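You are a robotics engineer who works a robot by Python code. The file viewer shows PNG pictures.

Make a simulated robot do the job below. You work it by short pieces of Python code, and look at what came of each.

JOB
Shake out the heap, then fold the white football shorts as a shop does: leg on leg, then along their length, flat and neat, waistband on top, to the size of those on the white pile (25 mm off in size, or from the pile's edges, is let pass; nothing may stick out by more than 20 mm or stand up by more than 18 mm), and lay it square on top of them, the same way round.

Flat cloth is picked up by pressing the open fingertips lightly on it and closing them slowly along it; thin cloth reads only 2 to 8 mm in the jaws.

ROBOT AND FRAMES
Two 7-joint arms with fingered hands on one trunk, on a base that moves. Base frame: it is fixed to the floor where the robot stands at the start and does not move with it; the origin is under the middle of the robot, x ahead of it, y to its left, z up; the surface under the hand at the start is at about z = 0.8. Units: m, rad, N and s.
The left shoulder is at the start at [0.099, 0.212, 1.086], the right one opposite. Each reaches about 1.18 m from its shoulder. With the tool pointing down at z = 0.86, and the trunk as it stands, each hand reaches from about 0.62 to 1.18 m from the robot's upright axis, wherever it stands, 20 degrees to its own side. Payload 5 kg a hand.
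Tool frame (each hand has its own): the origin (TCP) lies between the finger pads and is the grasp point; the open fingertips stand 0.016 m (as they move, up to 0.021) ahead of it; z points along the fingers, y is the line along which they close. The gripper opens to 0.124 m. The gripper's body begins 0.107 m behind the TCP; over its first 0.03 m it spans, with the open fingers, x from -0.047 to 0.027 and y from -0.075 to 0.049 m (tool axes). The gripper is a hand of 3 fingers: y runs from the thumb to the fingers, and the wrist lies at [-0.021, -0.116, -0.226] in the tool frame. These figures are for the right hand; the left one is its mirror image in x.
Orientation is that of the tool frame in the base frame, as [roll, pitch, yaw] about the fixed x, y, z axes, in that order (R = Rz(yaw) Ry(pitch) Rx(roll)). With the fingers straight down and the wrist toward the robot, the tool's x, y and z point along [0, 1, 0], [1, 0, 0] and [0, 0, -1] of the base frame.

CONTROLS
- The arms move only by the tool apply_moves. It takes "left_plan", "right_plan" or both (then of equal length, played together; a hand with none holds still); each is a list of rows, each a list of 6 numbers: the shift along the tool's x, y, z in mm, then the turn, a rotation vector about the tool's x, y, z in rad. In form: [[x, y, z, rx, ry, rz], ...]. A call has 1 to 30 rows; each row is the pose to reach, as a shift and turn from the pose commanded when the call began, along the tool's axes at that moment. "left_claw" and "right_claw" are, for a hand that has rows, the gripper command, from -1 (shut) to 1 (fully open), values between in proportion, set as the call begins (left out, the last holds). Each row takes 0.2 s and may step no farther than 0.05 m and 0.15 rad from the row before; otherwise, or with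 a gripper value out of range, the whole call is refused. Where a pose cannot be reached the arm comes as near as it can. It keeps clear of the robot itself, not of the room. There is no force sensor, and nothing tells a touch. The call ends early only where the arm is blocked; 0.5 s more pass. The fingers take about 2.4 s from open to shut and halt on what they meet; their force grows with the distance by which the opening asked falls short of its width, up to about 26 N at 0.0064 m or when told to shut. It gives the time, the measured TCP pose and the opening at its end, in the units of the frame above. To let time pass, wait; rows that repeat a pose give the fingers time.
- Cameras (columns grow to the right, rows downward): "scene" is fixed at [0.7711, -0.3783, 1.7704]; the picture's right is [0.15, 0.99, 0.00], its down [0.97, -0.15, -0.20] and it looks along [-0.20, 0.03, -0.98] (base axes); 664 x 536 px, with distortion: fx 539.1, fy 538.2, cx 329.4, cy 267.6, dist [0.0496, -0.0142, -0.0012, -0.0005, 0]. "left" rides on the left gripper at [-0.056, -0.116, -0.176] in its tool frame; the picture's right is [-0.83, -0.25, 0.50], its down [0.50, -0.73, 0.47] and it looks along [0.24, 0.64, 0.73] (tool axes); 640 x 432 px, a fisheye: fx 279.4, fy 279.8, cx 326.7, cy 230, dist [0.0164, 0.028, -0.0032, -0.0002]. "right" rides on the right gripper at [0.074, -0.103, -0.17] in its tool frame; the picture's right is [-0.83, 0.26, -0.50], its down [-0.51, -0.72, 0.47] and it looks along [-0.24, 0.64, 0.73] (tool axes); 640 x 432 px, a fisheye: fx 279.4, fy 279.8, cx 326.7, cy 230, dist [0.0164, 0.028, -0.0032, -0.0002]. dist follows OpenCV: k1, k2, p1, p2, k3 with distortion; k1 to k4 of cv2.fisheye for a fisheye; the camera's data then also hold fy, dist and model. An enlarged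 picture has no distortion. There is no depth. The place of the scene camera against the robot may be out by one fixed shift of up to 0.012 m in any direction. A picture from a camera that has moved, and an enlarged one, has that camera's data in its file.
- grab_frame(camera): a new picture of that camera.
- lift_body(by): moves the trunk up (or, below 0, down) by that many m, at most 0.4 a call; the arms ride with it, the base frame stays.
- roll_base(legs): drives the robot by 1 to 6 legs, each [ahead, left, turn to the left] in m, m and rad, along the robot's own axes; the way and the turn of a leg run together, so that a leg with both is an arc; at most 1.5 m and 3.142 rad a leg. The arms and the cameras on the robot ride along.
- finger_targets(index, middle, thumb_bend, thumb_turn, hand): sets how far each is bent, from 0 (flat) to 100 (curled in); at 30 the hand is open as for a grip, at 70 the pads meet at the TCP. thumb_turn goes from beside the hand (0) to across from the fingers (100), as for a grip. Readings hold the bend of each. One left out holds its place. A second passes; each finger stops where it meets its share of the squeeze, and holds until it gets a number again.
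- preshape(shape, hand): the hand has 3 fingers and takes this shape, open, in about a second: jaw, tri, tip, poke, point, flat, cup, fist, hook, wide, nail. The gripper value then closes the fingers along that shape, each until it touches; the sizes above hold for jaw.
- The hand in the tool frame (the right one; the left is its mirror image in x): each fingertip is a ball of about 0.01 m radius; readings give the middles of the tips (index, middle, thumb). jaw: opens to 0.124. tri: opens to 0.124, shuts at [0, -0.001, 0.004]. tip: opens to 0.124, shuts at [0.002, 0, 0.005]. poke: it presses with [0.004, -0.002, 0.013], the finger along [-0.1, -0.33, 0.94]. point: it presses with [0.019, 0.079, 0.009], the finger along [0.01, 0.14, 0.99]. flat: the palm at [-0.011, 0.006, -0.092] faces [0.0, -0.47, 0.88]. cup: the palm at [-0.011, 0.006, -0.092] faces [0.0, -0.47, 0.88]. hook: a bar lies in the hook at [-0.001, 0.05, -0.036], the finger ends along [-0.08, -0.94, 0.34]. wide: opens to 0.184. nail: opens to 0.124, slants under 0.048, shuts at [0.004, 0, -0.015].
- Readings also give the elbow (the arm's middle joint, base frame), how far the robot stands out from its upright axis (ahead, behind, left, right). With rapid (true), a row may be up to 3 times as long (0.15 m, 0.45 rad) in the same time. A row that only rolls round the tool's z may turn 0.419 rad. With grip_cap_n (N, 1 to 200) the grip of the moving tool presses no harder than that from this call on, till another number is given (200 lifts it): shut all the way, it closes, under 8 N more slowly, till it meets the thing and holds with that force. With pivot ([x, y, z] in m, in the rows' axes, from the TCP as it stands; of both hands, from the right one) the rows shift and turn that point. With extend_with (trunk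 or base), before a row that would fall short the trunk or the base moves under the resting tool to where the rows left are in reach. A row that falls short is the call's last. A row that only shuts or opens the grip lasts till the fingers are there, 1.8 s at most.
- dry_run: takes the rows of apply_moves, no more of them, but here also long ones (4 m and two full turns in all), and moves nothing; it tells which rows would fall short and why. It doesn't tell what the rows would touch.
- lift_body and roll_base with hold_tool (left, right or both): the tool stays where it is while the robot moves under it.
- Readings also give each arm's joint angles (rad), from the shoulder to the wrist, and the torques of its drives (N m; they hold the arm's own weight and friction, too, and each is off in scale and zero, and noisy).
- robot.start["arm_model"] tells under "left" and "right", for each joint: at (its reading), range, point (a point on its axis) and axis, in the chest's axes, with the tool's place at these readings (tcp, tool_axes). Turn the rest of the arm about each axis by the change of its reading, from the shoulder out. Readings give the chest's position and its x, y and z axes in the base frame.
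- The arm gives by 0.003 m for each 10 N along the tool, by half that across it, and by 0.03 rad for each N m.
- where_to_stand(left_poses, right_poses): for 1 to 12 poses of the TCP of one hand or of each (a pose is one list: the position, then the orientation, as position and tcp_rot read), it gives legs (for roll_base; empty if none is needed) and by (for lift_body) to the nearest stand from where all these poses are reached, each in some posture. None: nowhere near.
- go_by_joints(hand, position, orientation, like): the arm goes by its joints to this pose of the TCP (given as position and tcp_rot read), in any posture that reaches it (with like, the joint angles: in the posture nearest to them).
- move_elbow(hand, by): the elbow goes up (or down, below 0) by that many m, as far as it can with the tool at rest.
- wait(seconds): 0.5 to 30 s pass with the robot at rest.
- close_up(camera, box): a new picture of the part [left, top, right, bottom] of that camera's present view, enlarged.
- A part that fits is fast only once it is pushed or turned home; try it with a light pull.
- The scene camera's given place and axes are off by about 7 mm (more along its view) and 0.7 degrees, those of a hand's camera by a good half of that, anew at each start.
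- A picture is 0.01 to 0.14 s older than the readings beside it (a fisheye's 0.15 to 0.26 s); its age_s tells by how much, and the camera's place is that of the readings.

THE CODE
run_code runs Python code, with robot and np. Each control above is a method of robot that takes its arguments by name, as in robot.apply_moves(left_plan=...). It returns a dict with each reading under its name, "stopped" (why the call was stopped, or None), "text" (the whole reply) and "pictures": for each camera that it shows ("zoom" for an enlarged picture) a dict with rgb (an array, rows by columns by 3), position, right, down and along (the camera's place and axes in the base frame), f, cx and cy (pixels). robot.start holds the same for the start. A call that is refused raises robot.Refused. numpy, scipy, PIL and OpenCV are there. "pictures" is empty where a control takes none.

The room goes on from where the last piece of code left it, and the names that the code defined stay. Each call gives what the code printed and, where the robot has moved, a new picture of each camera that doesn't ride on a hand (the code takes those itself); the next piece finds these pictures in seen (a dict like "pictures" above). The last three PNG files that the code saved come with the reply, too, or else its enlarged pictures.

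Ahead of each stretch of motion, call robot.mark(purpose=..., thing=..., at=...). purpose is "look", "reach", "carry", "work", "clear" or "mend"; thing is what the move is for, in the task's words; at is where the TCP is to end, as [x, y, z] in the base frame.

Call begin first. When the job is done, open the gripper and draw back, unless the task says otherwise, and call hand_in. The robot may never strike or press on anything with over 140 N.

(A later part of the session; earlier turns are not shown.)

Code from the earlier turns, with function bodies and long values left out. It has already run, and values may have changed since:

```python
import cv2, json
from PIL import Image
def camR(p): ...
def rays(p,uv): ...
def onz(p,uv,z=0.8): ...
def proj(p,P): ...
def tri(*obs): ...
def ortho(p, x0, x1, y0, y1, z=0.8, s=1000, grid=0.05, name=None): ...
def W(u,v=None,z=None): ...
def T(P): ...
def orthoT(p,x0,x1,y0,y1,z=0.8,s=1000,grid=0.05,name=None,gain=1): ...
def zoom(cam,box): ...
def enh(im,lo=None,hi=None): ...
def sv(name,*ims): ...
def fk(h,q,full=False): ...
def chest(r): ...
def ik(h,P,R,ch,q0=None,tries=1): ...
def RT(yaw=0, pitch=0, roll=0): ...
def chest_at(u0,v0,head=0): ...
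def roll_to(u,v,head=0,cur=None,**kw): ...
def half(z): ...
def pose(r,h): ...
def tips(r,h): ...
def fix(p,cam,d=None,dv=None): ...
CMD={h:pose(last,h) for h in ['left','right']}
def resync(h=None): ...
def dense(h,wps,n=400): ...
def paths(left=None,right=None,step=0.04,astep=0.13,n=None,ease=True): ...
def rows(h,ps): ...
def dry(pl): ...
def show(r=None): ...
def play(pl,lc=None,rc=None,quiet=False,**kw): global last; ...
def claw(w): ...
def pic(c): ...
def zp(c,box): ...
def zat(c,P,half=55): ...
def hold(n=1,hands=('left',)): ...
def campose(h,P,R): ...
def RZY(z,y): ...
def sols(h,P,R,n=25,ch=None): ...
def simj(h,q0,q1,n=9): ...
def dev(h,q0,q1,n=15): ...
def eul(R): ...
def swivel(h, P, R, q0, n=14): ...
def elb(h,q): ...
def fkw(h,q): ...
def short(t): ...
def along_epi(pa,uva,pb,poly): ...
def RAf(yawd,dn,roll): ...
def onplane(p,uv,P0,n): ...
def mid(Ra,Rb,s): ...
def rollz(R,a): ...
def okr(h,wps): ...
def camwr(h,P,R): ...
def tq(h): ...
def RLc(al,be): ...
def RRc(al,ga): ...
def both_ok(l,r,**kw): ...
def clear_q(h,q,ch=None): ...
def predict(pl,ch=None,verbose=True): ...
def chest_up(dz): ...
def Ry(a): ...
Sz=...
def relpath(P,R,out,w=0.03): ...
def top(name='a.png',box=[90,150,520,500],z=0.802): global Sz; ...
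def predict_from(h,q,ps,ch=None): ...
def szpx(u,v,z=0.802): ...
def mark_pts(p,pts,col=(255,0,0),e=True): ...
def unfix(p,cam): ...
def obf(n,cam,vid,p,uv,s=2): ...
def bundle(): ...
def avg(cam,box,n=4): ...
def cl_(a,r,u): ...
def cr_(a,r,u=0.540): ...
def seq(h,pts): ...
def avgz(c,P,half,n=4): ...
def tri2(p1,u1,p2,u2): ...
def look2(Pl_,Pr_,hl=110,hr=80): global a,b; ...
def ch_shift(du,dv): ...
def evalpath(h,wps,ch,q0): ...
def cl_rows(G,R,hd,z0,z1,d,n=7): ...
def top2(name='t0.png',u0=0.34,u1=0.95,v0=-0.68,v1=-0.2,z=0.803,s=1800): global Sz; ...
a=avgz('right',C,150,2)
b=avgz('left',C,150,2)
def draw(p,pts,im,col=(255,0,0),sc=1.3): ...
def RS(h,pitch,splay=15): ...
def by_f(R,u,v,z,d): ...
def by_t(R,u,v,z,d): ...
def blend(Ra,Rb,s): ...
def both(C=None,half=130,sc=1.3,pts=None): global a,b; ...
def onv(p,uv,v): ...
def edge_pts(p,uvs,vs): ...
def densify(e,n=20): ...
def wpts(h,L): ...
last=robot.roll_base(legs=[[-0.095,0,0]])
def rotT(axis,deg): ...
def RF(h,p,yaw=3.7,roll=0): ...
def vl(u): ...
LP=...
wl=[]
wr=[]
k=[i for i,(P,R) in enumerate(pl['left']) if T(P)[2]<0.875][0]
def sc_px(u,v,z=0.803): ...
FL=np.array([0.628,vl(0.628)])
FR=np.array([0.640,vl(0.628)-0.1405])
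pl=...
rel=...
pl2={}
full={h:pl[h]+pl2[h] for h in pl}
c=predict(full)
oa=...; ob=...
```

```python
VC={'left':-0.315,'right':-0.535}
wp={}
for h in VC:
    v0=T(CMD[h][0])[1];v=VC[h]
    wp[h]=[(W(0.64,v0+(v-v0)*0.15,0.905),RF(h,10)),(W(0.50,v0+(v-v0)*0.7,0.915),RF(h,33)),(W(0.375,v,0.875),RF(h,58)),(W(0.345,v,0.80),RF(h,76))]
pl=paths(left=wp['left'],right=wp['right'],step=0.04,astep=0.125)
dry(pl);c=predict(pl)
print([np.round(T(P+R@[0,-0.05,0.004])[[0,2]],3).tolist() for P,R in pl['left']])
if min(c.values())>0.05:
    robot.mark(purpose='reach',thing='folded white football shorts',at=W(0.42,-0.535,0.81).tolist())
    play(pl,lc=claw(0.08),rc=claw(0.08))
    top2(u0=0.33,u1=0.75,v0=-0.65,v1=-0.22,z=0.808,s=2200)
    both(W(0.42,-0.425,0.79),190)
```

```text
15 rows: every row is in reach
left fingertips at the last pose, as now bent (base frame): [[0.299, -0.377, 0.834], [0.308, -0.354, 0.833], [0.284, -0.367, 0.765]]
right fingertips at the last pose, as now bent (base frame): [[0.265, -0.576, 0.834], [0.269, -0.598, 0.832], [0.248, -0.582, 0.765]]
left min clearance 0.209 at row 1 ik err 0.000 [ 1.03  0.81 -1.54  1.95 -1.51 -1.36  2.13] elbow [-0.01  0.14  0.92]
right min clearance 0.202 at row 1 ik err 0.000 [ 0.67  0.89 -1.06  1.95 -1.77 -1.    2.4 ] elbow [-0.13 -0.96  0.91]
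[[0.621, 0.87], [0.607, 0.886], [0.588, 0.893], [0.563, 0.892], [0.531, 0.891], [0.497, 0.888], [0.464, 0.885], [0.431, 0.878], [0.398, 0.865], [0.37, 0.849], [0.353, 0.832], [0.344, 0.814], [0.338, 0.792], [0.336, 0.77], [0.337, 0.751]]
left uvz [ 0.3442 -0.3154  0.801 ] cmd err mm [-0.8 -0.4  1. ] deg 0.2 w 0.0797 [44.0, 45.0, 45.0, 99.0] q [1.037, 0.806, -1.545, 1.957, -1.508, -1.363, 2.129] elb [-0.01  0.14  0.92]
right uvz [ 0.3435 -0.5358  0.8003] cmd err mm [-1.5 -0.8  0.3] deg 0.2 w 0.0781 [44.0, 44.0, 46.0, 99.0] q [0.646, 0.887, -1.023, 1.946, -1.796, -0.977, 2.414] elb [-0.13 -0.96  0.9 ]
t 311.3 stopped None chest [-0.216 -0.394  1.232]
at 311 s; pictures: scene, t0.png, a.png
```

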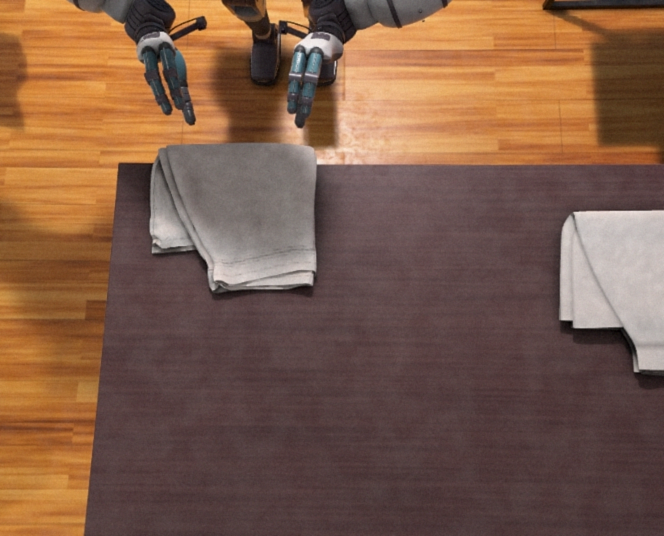

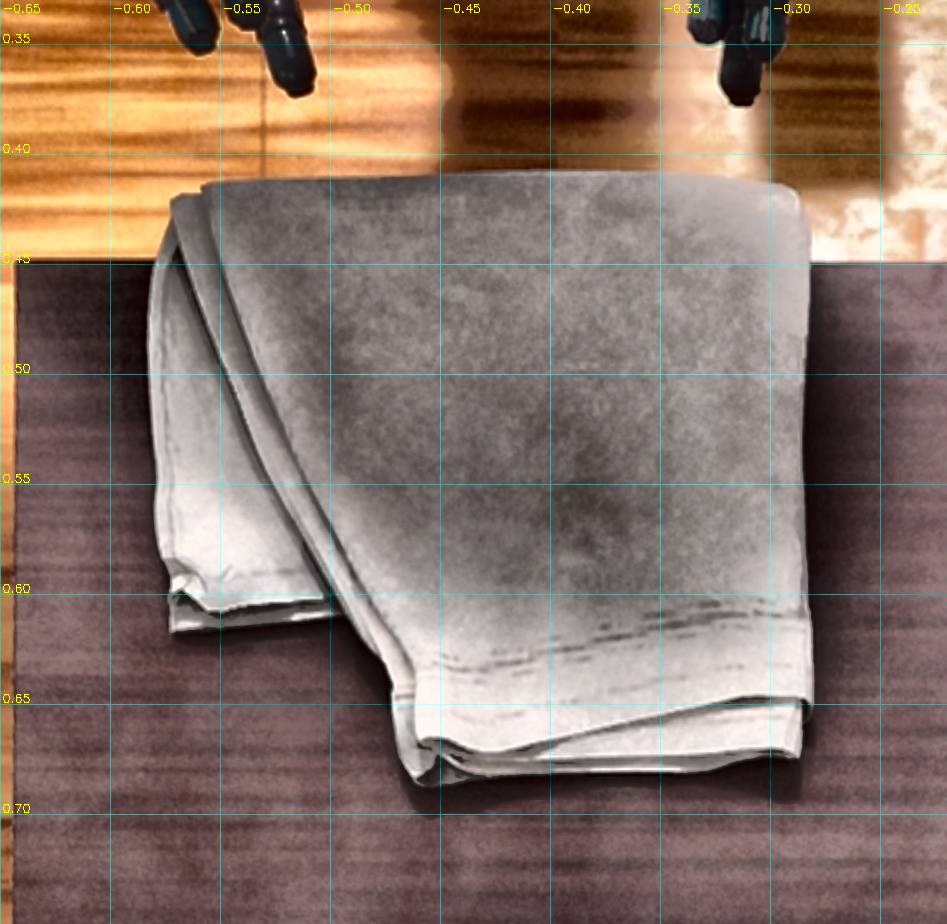

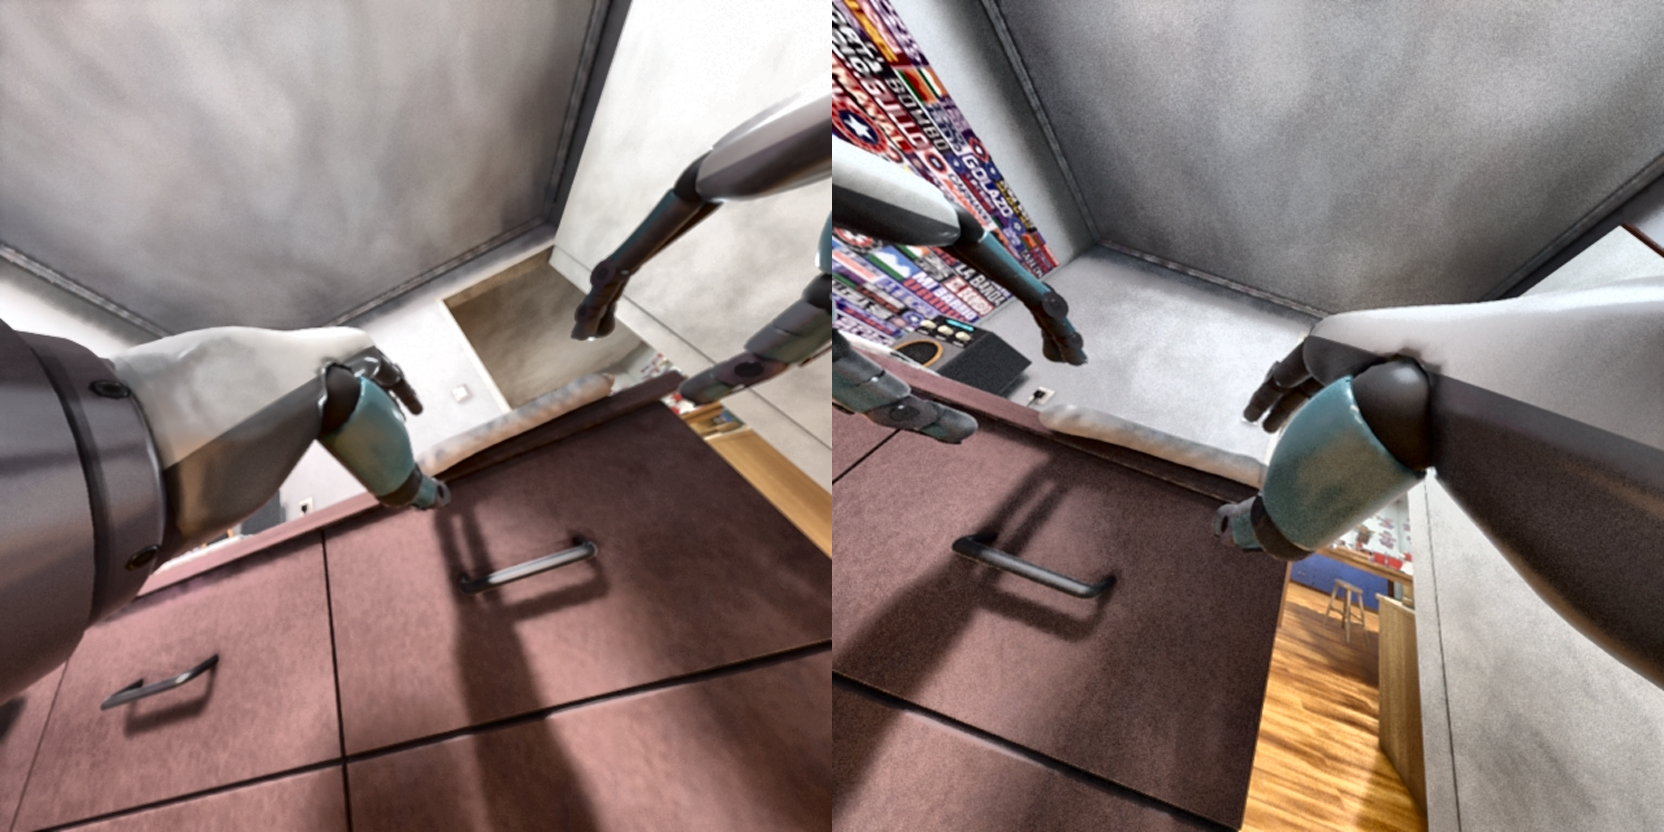

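```python
show()
bl=avgz('left',W(0.41,-0.54,0.80),45,3);ar=avgz('right',W(0.41,-0.31,0.79),45,3)
sv('a.png',cv2.resize(enh(bl['rgb']),None,fx=1.2,fy=1.2,interpolation=cv2.INTER_CUBIC),cv2.resize(enh(ar['rgb']),None,fx=1.2,fy=1.2,interpolation=cv2.INTER_CUBIC))
Sp=avgz('scene',W(0.68,0.2,0.81),100,4)
sv('c.png',cv2.resize(enh(Sp['rgb']),None,fx=1.4,fy=1.4,interpolation=cv2.INTER_CUBIC),enh(orthoT(Sp,0.52,0.85,0.10,0.33,z=0.815,s=2300,grid=0.02)))
```

```text
left uvz [ 0.3442 -0.3154  0.801 ] cmd err mm [-0.8 -0.4  1. ] deg 0.2 w 0.0797 [44.0, 45.0, 45.0, 99.0] q [1.037, 0.806, -1.545, 1.957, -1.508, -1.363, 2.129] elb [-0.01  0.14  0.92]
right uvz [ 0.3435 -0.5358  0.8003] cmd err mm [-1.5 -0.8  0.3] deg 0.2 w 0.0781 [44.0, 44.0, 46.0, 99.0] q [0.646, 0.887, -1.023, 1.946, -1.796, -0.977, 2.414] elb [-0.13 -0.96  0.9 ]
t 311.3 stopped None chest [-0.216 -0.394  1.232]
at 311 s; pictures: a.png, c.png
```

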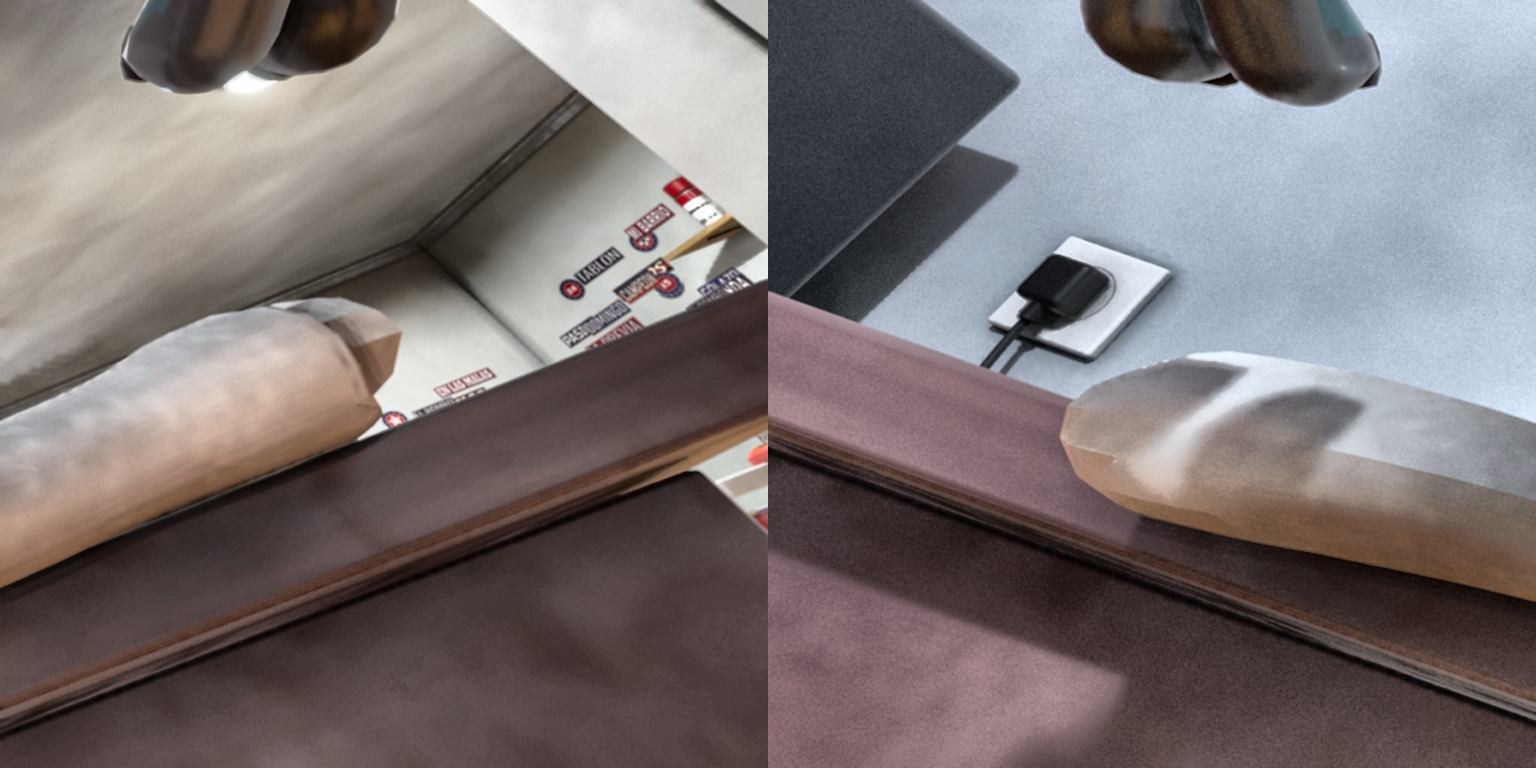

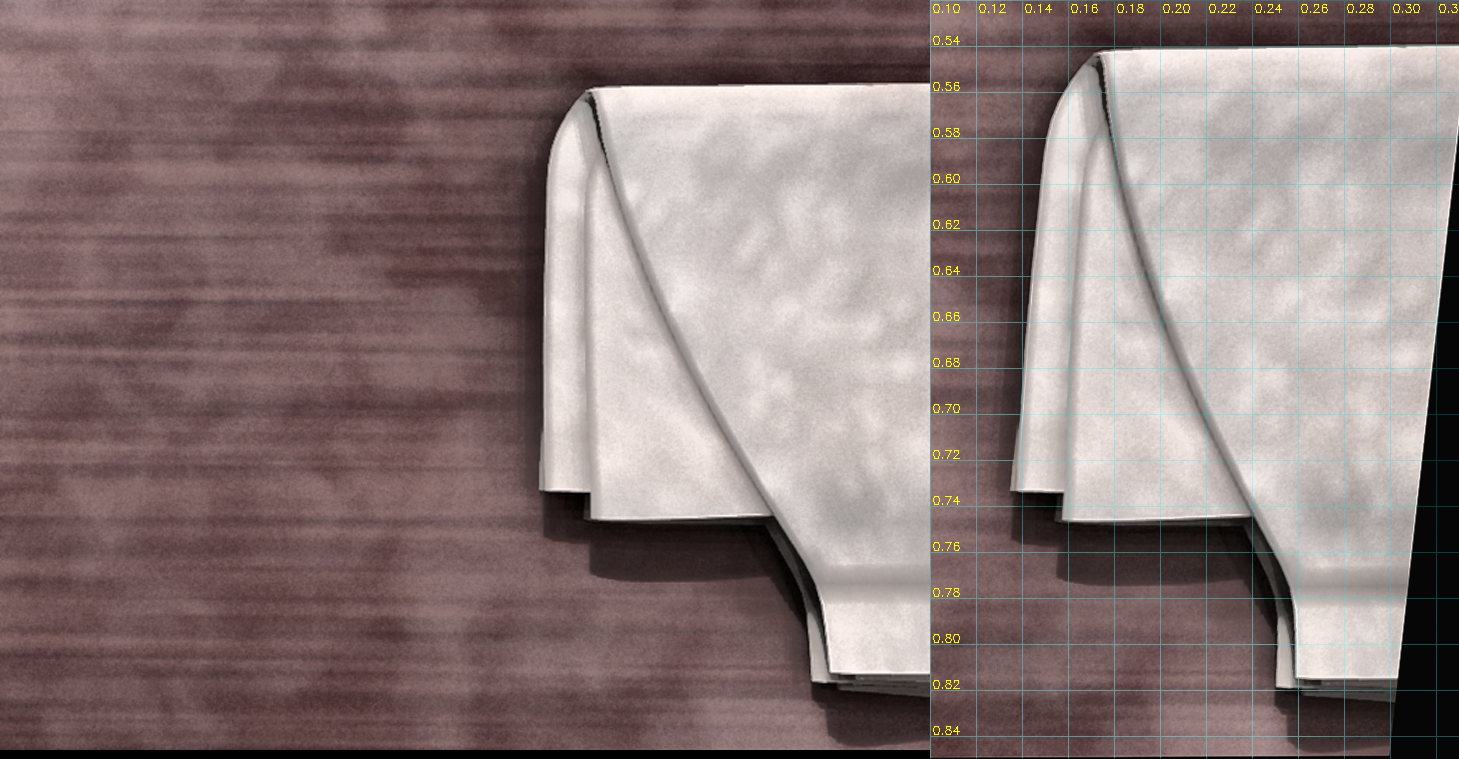

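```python
import os,glob
fs=sorted(glob.glob('*'),key=os.path.getmtime);print(len(fs),os.getcwd());print(fs[-15:]);print([f for f in fs if 'right' in f][-90:])
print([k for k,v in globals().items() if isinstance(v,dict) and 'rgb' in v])
print(list(robot.start['pictures'].keys()))
```

```text
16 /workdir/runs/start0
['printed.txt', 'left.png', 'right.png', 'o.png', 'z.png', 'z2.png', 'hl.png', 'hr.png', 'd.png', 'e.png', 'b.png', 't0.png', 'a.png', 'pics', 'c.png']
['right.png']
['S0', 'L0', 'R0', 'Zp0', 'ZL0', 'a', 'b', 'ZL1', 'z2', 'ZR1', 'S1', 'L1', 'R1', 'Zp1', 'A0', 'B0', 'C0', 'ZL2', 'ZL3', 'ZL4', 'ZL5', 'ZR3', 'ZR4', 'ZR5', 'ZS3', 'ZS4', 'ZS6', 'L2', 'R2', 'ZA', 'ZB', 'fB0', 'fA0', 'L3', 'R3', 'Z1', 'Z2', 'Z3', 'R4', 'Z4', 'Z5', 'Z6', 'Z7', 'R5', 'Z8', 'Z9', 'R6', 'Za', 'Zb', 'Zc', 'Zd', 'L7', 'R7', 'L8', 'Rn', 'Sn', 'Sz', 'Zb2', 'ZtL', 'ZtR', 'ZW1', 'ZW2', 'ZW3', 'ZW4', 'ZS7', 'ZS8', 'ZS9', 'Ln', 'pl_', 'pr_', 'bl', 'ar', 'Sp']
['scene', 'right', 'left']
at 311 s; pictures: none, as the robot has not moved
```

```python
fs=sorted(glob.glob('pics/*'),key=os.path.getmtime);print(len(fs));print(fs[-8:])
sel=[f for f in fs if ('right' in f or 'left' in f)];print(len(sel),sel[-70:])
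im=Image.open(fs[-1]);print(im.info)
```

```text
1206
['pics/131_zoom.json', 'pics/363_scene.json', 'pics/640_zoom.png', 'pics/031_zoom.png', 'pics/544_right.json', 'pics/542_zoom.png', 'pics/620_scene.png', 'pics/671_scene.png']
370 ['pics/087_right.png', 'pics/588_right.json', 'pics/124_right.json', 'pics/297_right.png', 'pics/684_left.json', 'pics/150_left.json', 'pics/211_left.png', 'pics/501_right.png', 'pics/800_left.png', 'pics/027_left.png', 'pics/355_left.png', 'pics/355_left.json', 'pics/338_right.png', 'pics/315_left.png', 'pics/301_left.png', 'pics/141_left.json', 'pics/387_left.json', 'pics/645_left.png', 'pics/562_right.png', 'pics/860_right.png', 'pics/748_right.png', 'pics/645_left.json', 'pics/057_right.json', 'pics/315_left.json', 'pics/641_right.json', 'pics/738_right.json', 'pics/822_left.json', 'pics/428_right.png', 'pics/057_right.png', 'pics/524_left.png', 'pics/416_right.png', 'pics/415_left.png', 'pics/592_left.png', 'pics/750_right.png', 'pics/366_right.json', 'pics/331_left.json', 'pics/679_right.png', 'pics/798_left.png', 'pics/570_left.png', 'pics/830_right.json', 'pics/611_right.json', 'pics/327_left.json', 'pics/027_left.json', 'pics/742_left.json', 'pics/003_right.json', 'pics/396_right.png', 'pics/710_right.png', 'pics/529_left.png', 'pics/602_right.png', 'pics/845_right.png', 'pics/604_left.png', 'pics/760_right.json', 'pics/852_left.json', 'pics/202_left.json', 'pics/507_left.json', 'pics/754_left.json', 'pics/740_right.json', 'pics/447_right.png', 'pics/046_right.json', 'pics/000_right.json', 'pics/501_right.json', 'pics/482_right.png', 'pics/529_left.json', 'pics/416_right.json', 'pics/428_right.json', 'pics/576_left.json', 'pics/530_right.png', 'pics/847_left.json', 'pics/816_right.json', 'pics/544_right.json']
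{}
at 311 s; pictures: none, as the robot has not moved
```

```python
import json
print(open('pics/530_right.json').read()[:700])
R_=sorted([f for f in glob.glob('pics/*_right.png') if int(os.path.basename(f).split('_')[0])>=528],key=lambda f:int(os.path.basename(f).split('_')[0]));print([os.path.basename(f)[:3] for f in R_])
def load(f,cam):
    d=json.load(open(f.replace('.png','.json')));d['rgb']=np.array(Image.open(f).convert('RGB'));return fix(d,cam)
p1=load(R_[0],'right');p2=load(R_[1],'right')
sv('a.png',cv2.resize(enh(p1['rgb']),None,fx=2.2,fy=2.2,interpolation=cv2.INTER_CUBIC))
sv('b.png',cv2.resize(enh(p2['rgb']),None,fx=2.2,fy=2.2,interpolation=cv2.INTER_CUBIC))
print(T(p1['position']),T(p2['position']))
```

```text
{"position": [0.341, -0.6599, 0.9059], "right": [0.803, -0.1787, 0.5686], "down": [0.4297, -0.4874, -0.7601], "along": [0.4129, 0.8547, -0.3145], "f": 279.4, "cx": 326.7, "cy": 230.0, "fy": 279.8, "dist": [0.0164, 0.028, -0.0032, -0.0002], "model": "fisheye", "age_s": 0.168}
['530', '538', '544', '562', '564', '566', '568', '588', '590', '600', '602', '611', '613', '629', '631', '639', '641', '665', '667', '677', '679', '688', '690', '697', '699', '708', '710', '721', '723', '738', '740', '748', '750', '758', '760', '774', '776', '794', '796', '816', '818', '828', '830', '843', '845', '858', '860', '862']
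[ 0.4365222  -0.58820507  0.90739116] [ 0.4377679  -0.61687495  0.99306573]
at 311 s; pictures: a.png, b.png
```

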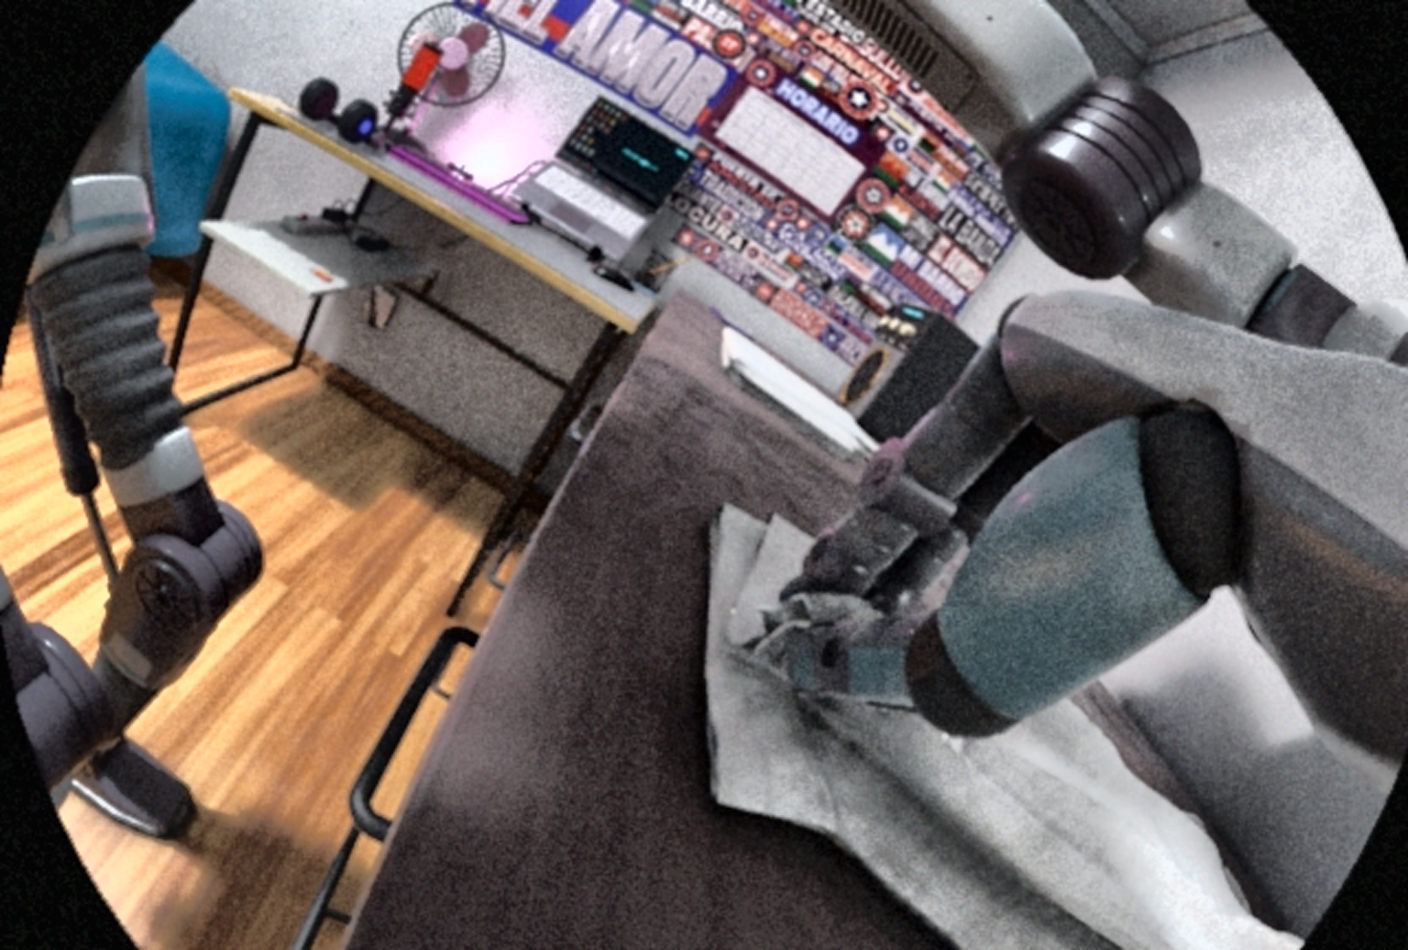

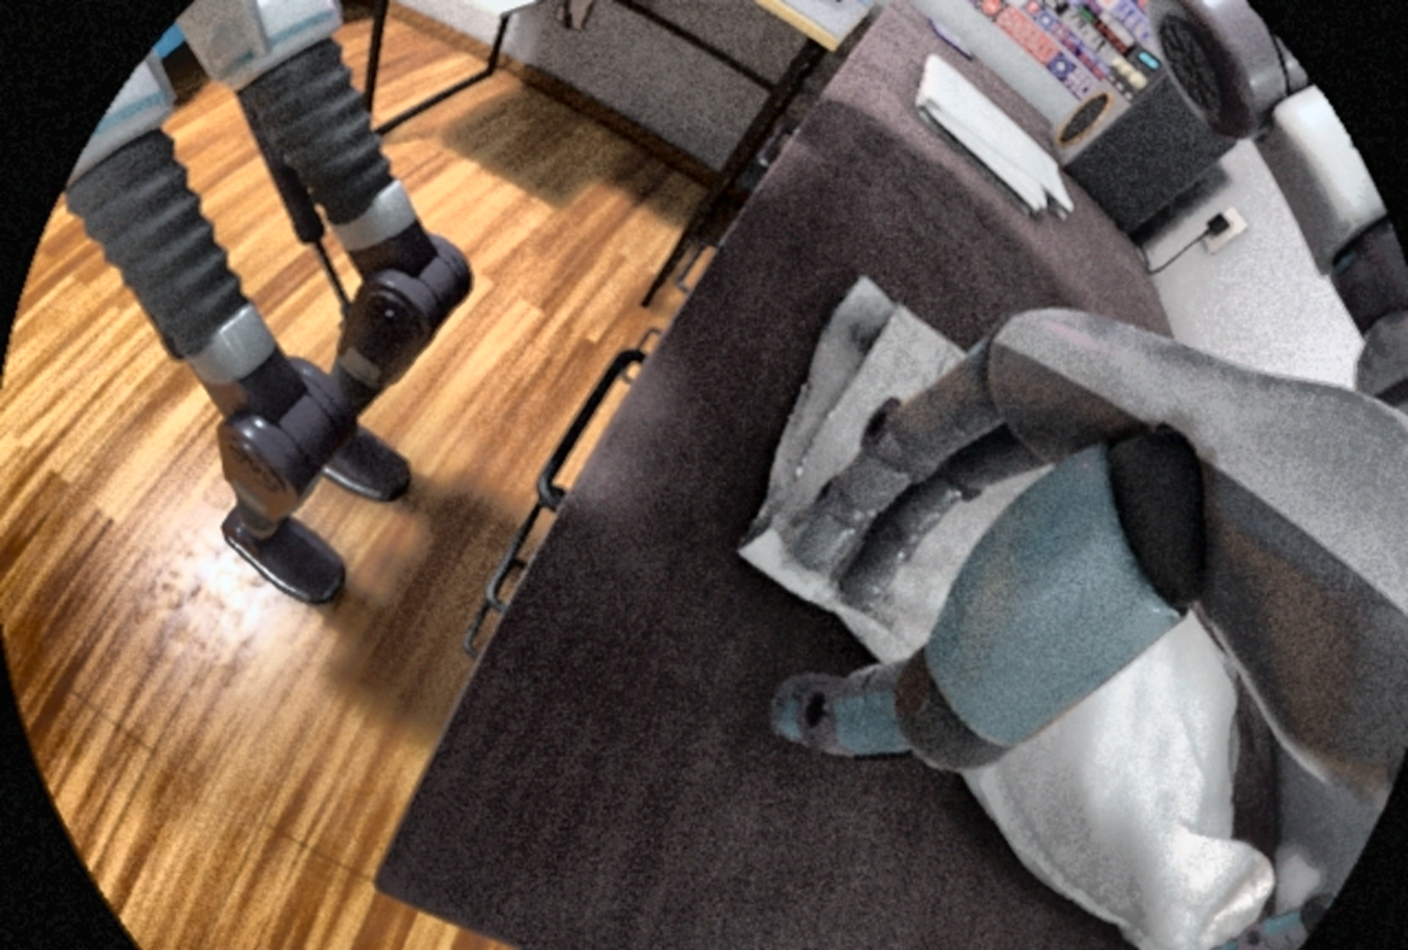

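```python
print('leg foot',np.round(T(onz(p1,np.array([[452,615]])/2.2,0)),3),np.round(T(onz(p2,np.array([[645,303]])/2.2,0)),3))
print('back frame',np.round(T(onz(p1,np.array([[183,410],[298,366]])/2.2,0.01)),3))
print('corner tri',tri2(p1,np.array([632,330])/2.2,p2,np.array([835,48])/2.2))
for v in (0.48,0.52):
    print(v,'top corners',onv(p1,np.array([634,326])/2.2,v),onv(p1,np.array([232,90])/2.2,v),'shelf',onv(p1,np.array([202,226])/2.2,v),onv(p1,np.array([310,292])/2.2,v))
for nm,px in [('fan top',(460,0)),('lamp',(430,45)),('laptop top',(600,98)),('laptop top r',(700,150)),('ball',(320,80))]:
    print(nm,[onv(p1,np.array(px)/2.2,v).tolist() for v in (0.6,0.75,0.9)])
print('speaker foot',np.round(T(onz(p1,np.array([[852,412]])/2.2,0.796)),3),np.round(T(onz(p2,np.array([[1063,172],[1128,232]])/2.2,0.796)),3))
print('pile',np.round(T(onz(p2,np.array([[930,55],[920,105],[1035,208],[1070,210]])/2.2,0.822)),3))
print(last['stands out'])
```

```text
leg foot [[0.412 0.472 0.   ]] [[ 0.397  0.494 -0.   ]]
back frame [[-0.42   0.554  0.01 ]
 [-0.403  1.048  0.01 ]]
corner tri (array([0.4303, 0.6096, 0.7029]), 5.2)
0.48 top corners [0.4324 0.48   0.7326] [-0.5094  0.48    0.7299] shelf [-0.4517  0.48    0.4636] [-0.1456  0.48    0.4684]
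0.52 top corners [0.4322 0.52   0.7261] [-0.5448  0.52    0.7232] shelf [-0.4849  0.52    0.447 ] [-0.1674  0.52    0.452 ]
fan top [[-0.2174, 0.6, 1.0783], [-0.3, 0.75, 1.0999], [-0.3825, 0.9, 1.1214]]
lamp [[-0.2198, 0.6, 0.9747], [-0.3027, 0.75, 0.9832], [-0.3856, 0.9, 0.9917]]
laptop top [[0.1355, 0.6, 1.0435], [0.0975, 0.75, 1.0606], [0.0595, 0.9, 1.0778]]
laptop top r [[0.3466, 0.6, 1.0607], [0.3352, 0.75, 1.08], [0.3239, 0.9, 1.0994]]
ball [[-0.4088, 0.6, 0.8141], [-0.5155, 0.75, 0.8023], [-0.6222, 0.9, 0.7905]]
speaker foot [[0.999 0.884 0.796]] [[0.926 0.656 0.796]
 [1.173 0.75  0.796]]
pile [[0.556 0.476 0.822]
 [0.547 0.132 0.822]
 [0.731 0.121 0.822]
 [0.831 0.276 0.822]]
[0.66, 0.26, 0.61, 0.65]
at 311 s; pictures: none, as the robot has not moved
```

```python
Q=W(0.22,0.8,0.88);cand=[]
for f in glob.glob('pics/*_right.json')+glob.glob('pics/*_left.json'):
    d=json.load(open(f));cam='right' if 'right' in f else 'left'
    dirn=Q-np.array(d['position']);dist=np.linalg.norm(dirn);ang=np.degrees(np.arccos(dirn@np.array(d['along'])/dist))
    if ang<62:
        u=proj(d,Q)[0]
        if 20<u[0]<620 and 15<u[1]<417: cand.append((int(os.path.basename(f).split('_')[0]),cam,round(dist,2),round(ang),np.round(T(d['position']),2).tolist(),u))
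cand.sort(key=lambda c:c[0]);seen_=set();cc=[]
for c in cand:
    if tuple(c[4]) not in seen_: seen_.add(tuple(c[4]));cc.append(c);print(c[:5])
ims=[]
for c in cc[:18]:
    p=load('pics/%03d_%s.png'%(c[0],c[1]),c[1]);u=c[5];x=int(np.clip(u[0]-75,0,490));y=int(np.clip(u[1]-75,0,282))
    im=cv2.resize(enh(p['rgb'][y:y+150,x:x+150]),(270,270),interpolation=cv2.INTER_CUBIC).copy();cv2.putText(im,'%d%s'%(c[0],c[1][0]),(3,18),0,0.7,(255,255,0),2);ims.append(im)
while len(ims)%6: ims.append(ims[0]*0)
sv('a.png',np.vstack([np.hstack(ims[i:i+6]) for i in range(0,len(ims),6)]))
```

```text
(75, 'right', np.float64(1.51), 56, [0.61, -0.62, 1.18])
(123, 'right', np.float64(1.47), 49, [0.77, -0.5, 1.29])
(130, 'right', np.float64(1.38), 50, [0.75, -0.41, 1.27])
(135, 'right', np.float64(1.38), 49, [0.74, -0.42, 1.27])
(496, 'right', np.float64(1.3), 39, [0.44, -0.46, 1.08])
(501, 'right', np.float64(1.41), 33, [0.44, -0.59, 0.94])
(515, 'right', np.float64(1.42), 26, [0.45, -0.6, 0.88])
(520, 'right', np.float64(1.36), 29, [0.44, -0.54, 0.99])
(530, 'right', np.float64(1.41), 30, [0.44, -0.6, 0.91])
at 311 s; pictures: a.png
```

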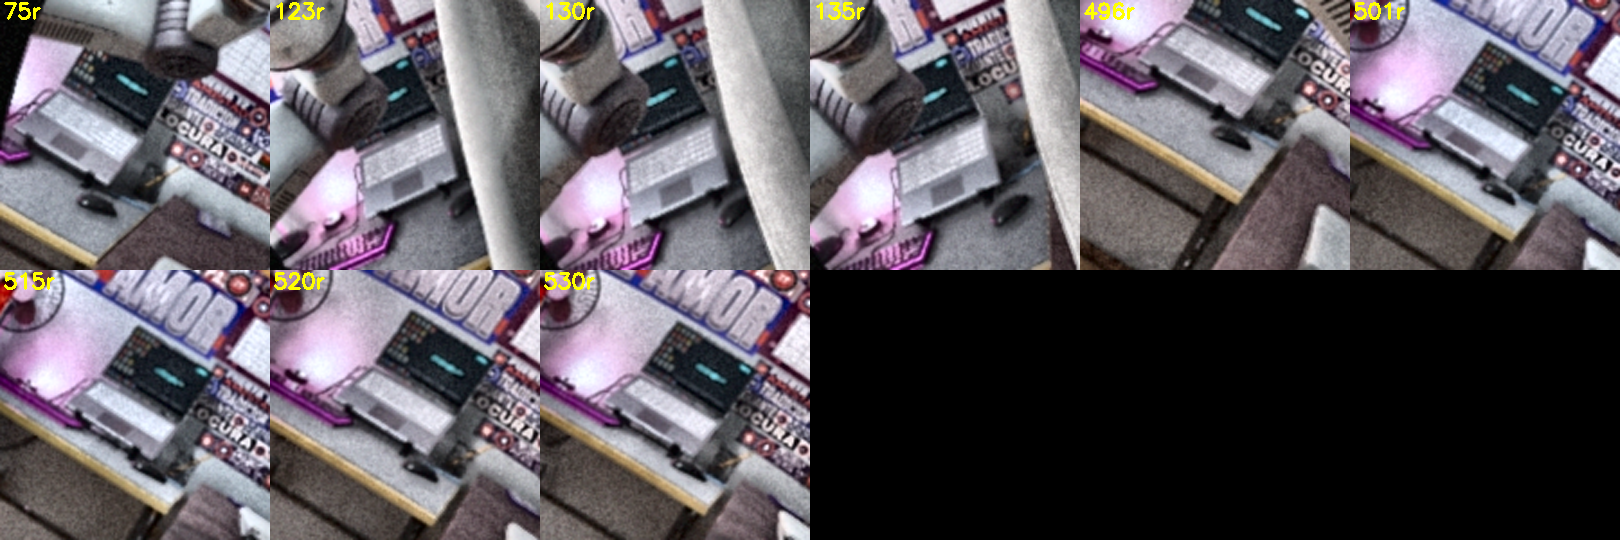

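```python
def cpx(n,xy):
    c=[c for c in cc if c[0]==n][0];k=[c[0] for c in cc].index(n);u=c[5];x=int(np.clip(u[0]-75,0,490));y=int(np.clip(u[1]-75,0,282))
    return load('pics/%03d_right.png'%n,'right'),np.array([x+(xy[0]-270*(k%6))/1.8,y+(xy[1]-270*(k//6))/1.8])
for nm,A_,B_ in [('base front right',(135,(1003,183)),(515,(152,458))),('base front left',(135,(903,228)),(515,(75,400))),('hinge right',(135,(981,110)),(515,(180,415))),('screen top right',(135,(953,47)),(515,(213,368))),('mouse',(135,(1012,210)),(515,(152,471)))]:
    print(nm,tri2(*cpx(*A_),*cpx(*B_)))
p3=load('pics/135_right.png','right')
sv('a.png',cv2.resize(enh(p3['rgb']),None,fx=2.2,fy=2.2,interpolation=cv2.INTER_CUBIC))
```

```text
base front right (array([0.3139, 0.8509, 0.7791]), 5.3)
base front left (array([0.0507, 0.7739, 0.8098]), 16.6)
hinge right (array([0.3014, 1.0566, 0.9259]), 4.9)
screen top right (array([0.3031, 1.0998, 1.1158]), 8.1)
mouse (array([0.3419, 0.7165, 0.7619]), 10.0)
at 311 s; pictures: a.png
```

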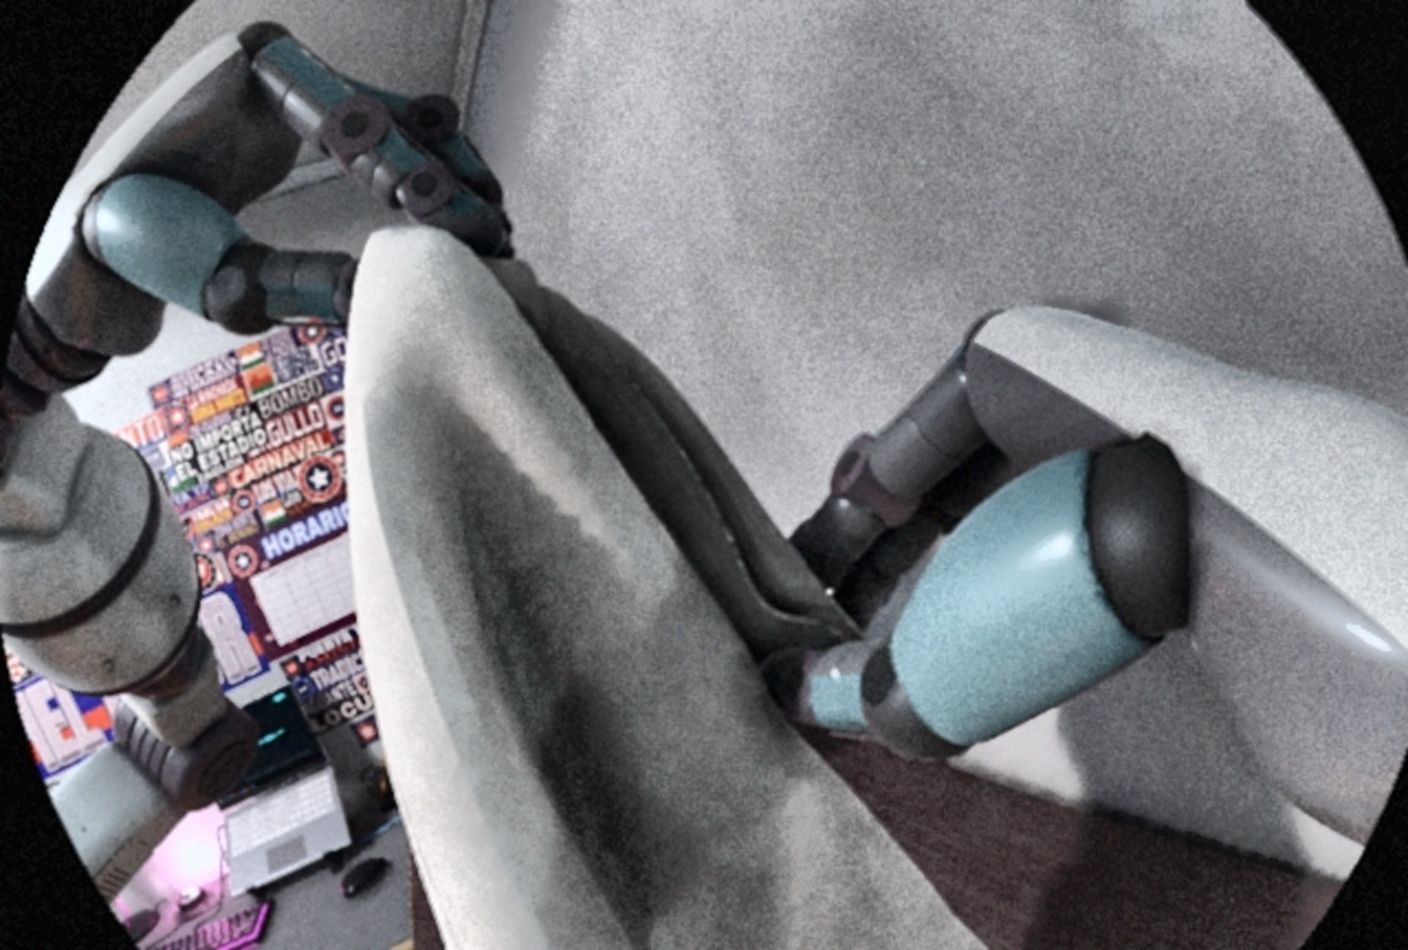

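```python
VC={'left':-0.312,'right':-0.535};UE={'left':0.428,'right':0.443};D=0.092
wp={}
for h in VC:
    z0=0.757 if h=='left' else 0.768
    wp[h]=[by_t(RF(h,84),0.385,VC[h],z0-0.002,0.096),by_t(RF(h,88),0.418,VC[h],z0+0.004,D),by_t(RF(h,88),0.425,VC[h],0.786,D),by_t(RF(h,86),0.425,VC[h],0.806,D),by_t(RF(h,83),UE[h],VC[h],0.812,D)]
plg=paths(left=wp['left'],right=wp['right'],step=0.02,astep=0.12)
dry(plg);predict(plg)
def elbc(h,q,ch): return np.round(T(ch[0]+ch[1]@fk(h,q,True)[2][3]),2)
for bu,bv in ((-0.10,0.08),(-0.14,0.10)):
  for h,v in (('left',0.42),('right',0.197)):
    q=np.array(last[h+'_joint angles']);c0=chest(last)
    L=[CMD[h]]+wp[h]+[(W(0.45,VC[h],0.87),RF(h,62)),(W(0.51,VC[h],0.97),RF(h,40)),(W(0.62,VC[h],1.10),RF(h,20))]
    em,cl,out=evalpath(h,L,c0,q);q=np.array(out[-1][1]);print(h,'lift',round(em,3),q)
    du=bu+0.272;dv=bv+0.392;ch=(c0[0]+W(du,dv,0),c0[1])
    L=[(L[-1][0]+W(du,dv,0),L[-1][1])]+[(W(u,v,z),RS(h,p)) for u,z,p in [(0.92,1.07,20),(0.83,0.98,22),(0.69,0.94,38),(0.575,0.845,58),(0.48,0.86,58)]]
    em,cl,out=evalpath(h,L,ch,q);print(bu,bv,h,round(em,3),round(cl,3))
    for o in out: print('    ',o,elbc(h,np.array(o[1]),ch))
```

```text
10 rows: every row is in reach
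left fingertips at the last pose, as now bent (base frame): [[0.381, -0.387, 0.909], [0.39, -0.363, 0.907], [0.372, -0.377, 0.809]]
right fingertips at the last pose, as now bent (base frame): [[0.362, -0.592, 0.907], [0.365, -0.616, 0.906], [0.35, -0.599, 0.808]]
left min clearance 0.173 at row 7 ik err 0.000 [ 1.15  0.78 -1.49  1.86 -1.51 -1.3   2.18] elbow [0.03 0.13 0.93]
right min clearance 0.149 at row 10 ik err 0.000 [ 0.82  0.81 -0.99  1.82 -1.82 -0.92  2.49] elbow [-0.07 -0.93  0.9 ]
left lift 0.0 [ 1.9   0.73 -1.27  1.78  0.69 -1.11  1.25]
-0.1 0.08 left 0.0 0.059
     (np.float64(0.0), [1.87, 0.84, -1.21, 1.24, 1.22, -0.71, 0.47]) [0.32 0.62 1.17]
     (np.float64(0.0), [1.68, 1.02, -1.2, 1.56, 0.96, -0.59, 0.76]) [0.24 0.68 1.13]
     (np.float64(0.0), [1.05, 1.23, -0.78, 1.98, 0.07, -0.45, 1.44]) [0.09 0.73 1.08]
     (np.float64(0.0), [0.2, 0.63, 0.06, 2.02, -0.78, -0.01, 1.54]) [-0.1   0.57  0.84]
     (np.float64(0.0), [-0.05, 0.56, 0.22, 2.19, -0.79, 0.04, 1.53]) [-0.2   0.55  0.86]
right lift 0.0 [ 1.86  0.83 -1.2   1.75  0.86 -0.95  1.  ]
-0.1 0.08 right 0.0 0.059
     (np.float64(0.0), [1.92, 0.22, -1.29, 1.17, 0.64, -0.96, 1.13]) [ 0.44 -0.21  1.16]
     (np.float64(0.0), [1.77, 0.34, -1.33, 1.5, 0.4, -1.05, 1.35]) [ 0.42 -0.26  1.1 ]
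     (np.float64(0.0), [1.56, 0.45, -1.41, 1.92, -0.16, -1.23, 1.6]) [ 0.37 -0.31  1.01]
     (np.float64(0.0), [1.32, 0.47, -1.62, 1.97, -0.89, -1.35, 1.82]) [ 0.3  -0.32  0.92]
     (np.float64(0.0), [1.25, 0.48, -1.68, 2.14, -0.97, -1.49, 1.71]) [ 0.27 -0.32  0.9 ]
left lift 0.0 [ 1.9   0.73 -1.27  1.78  0.69 -1.11  1.25]
-0.14 0.1 left 0.0 0.059
     (np.float64(0.0), [1.9, 0.73, -1.21, 1.08, 1.25, -0.7, 0.4]) [0.31 0.6  1.17]
     (np.float64(0.0), [1.71, 0.93, -1.21, 1.44, 0.98, -0.6, 0.71]) [0.23 0.67 1.12]
     (np.float64(0.0), [1.13, 1.13, -0.82, 1.9, 0.16, -0.47, 1.3]) [0.09 0.73 1.05]
     (np.float64(0.0), [0.31, 0.63, -0.03, 1.96, -0.62, -0.05, 1.38]) [-0.1   0.59  0.84]
     (np.float64(0.0), [0.06, 0.61, 0.11, 2.16, -0.63, -0.04, 1.37]) [-0.2   0.59  0.85]
right lift 0.0 [ 1.86  0.83 -1.2   1.75  0.86 -0.95  1.  ]
-0.14 0.1 right 0.0 0.059
     (np.float64(0.0), [1.95, 0.19, -1.31, 1.02, 0.72, -0.87, 1.04]) [ 0.41 -0.17  1.18]
     (np.float64(0.0), [1.8, 0.33, -1.35, 1.39, 0.45, -0.95, 1.31]) [ 0.38 -0.24  1.11]
     (np.float64(0.0), [1.58, 0.47, -1.38, 1.85, -0.13, -1.14, 1.59]) [ 0.33 -0.3   1.02]
     (np.float64(0.0), [1.32, 0.5, -1.56, 1.92, -0.88, -1.25, 1.84]) [ 0.25 -0.31  0.93]
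     (np.float64(0.0), [1.25, 0.52, -1.6, 2.11, -0.94, -1.39, 1.74]) [ 0.23 -0.32  0.91]
at 311 s; pictures: scene
```

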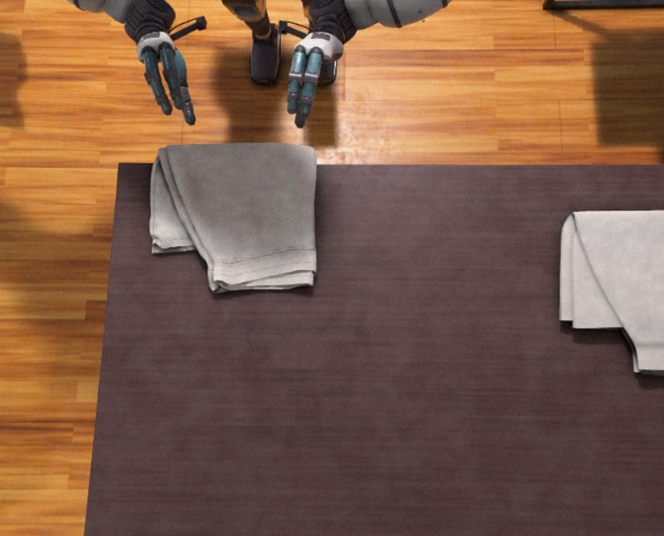

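```python
robot.mark(purpose='reach',thing='folded white football shorts',at=wp['right'][-1][0].tolist())
play(plg,lc=claw(0.072),rc=claw(0.072))
print(np.round(T(tips(last,'left')),4));print(np.round(T(tips(last,'right')),4))
bl=avgz('left',W(0.43,-0.53,0.825),70,2);ar=avgz('right',W(0.42,-0.315,0.825),70,2)
sv('a.png',cv2.resize(enh(bl['rgb']),None,fx=1.2,fy=1.2,interpolation=cv2.INTER_CUBIC),cv2.resize(enh(ar['rgb']),None,fx=1.2,fy=1.2,interpolation=cv2.INTER_CUBIC))
top2(u0=0.33,u1=0.75,v0=-0.65,v1=-0.22,z=0.812,s=2200)
```

```text
left uvz [ 0.4292 -0.3108  0.8589] cmd err mm [-0.9  0.1  0.8] deg 0.1 w 0.0735 [47.0, 47.0, 46.0, 100.0] q [1.154, 0.78, -1.485, 1.869, -1.51, -1.302, 2.178] elb [0.03 0.13 0.93]
right uvz [ 0.4444 -0.5357  0.8595] cmd err mm [-0.9  0.   1.4] deg 0.2 w 0.0722 [47.0, 47.0, 47.0, 100.0] q [0.808, 0.808, -0.972, 1.824, -1.831, -0.915, 2.492] elb [-0.07 -0.93  0.89]
t 313.8 stopped None chest [-0.216 -0.394  1.231]
[[ 0.4376 -0.3197  0.9033]
 [ 0.4429 -0.2958  0.9035]
 [ 0.4274 -0.3118  0.8114]]
[[ 0.4514 -0.5266  0.9033]
 [ 0.4594 -0.5481  0.9048]
 [ 0.4422 -0.5345  0.8121]]
at 314 s; pictures: scene, a.png, t0.png
```

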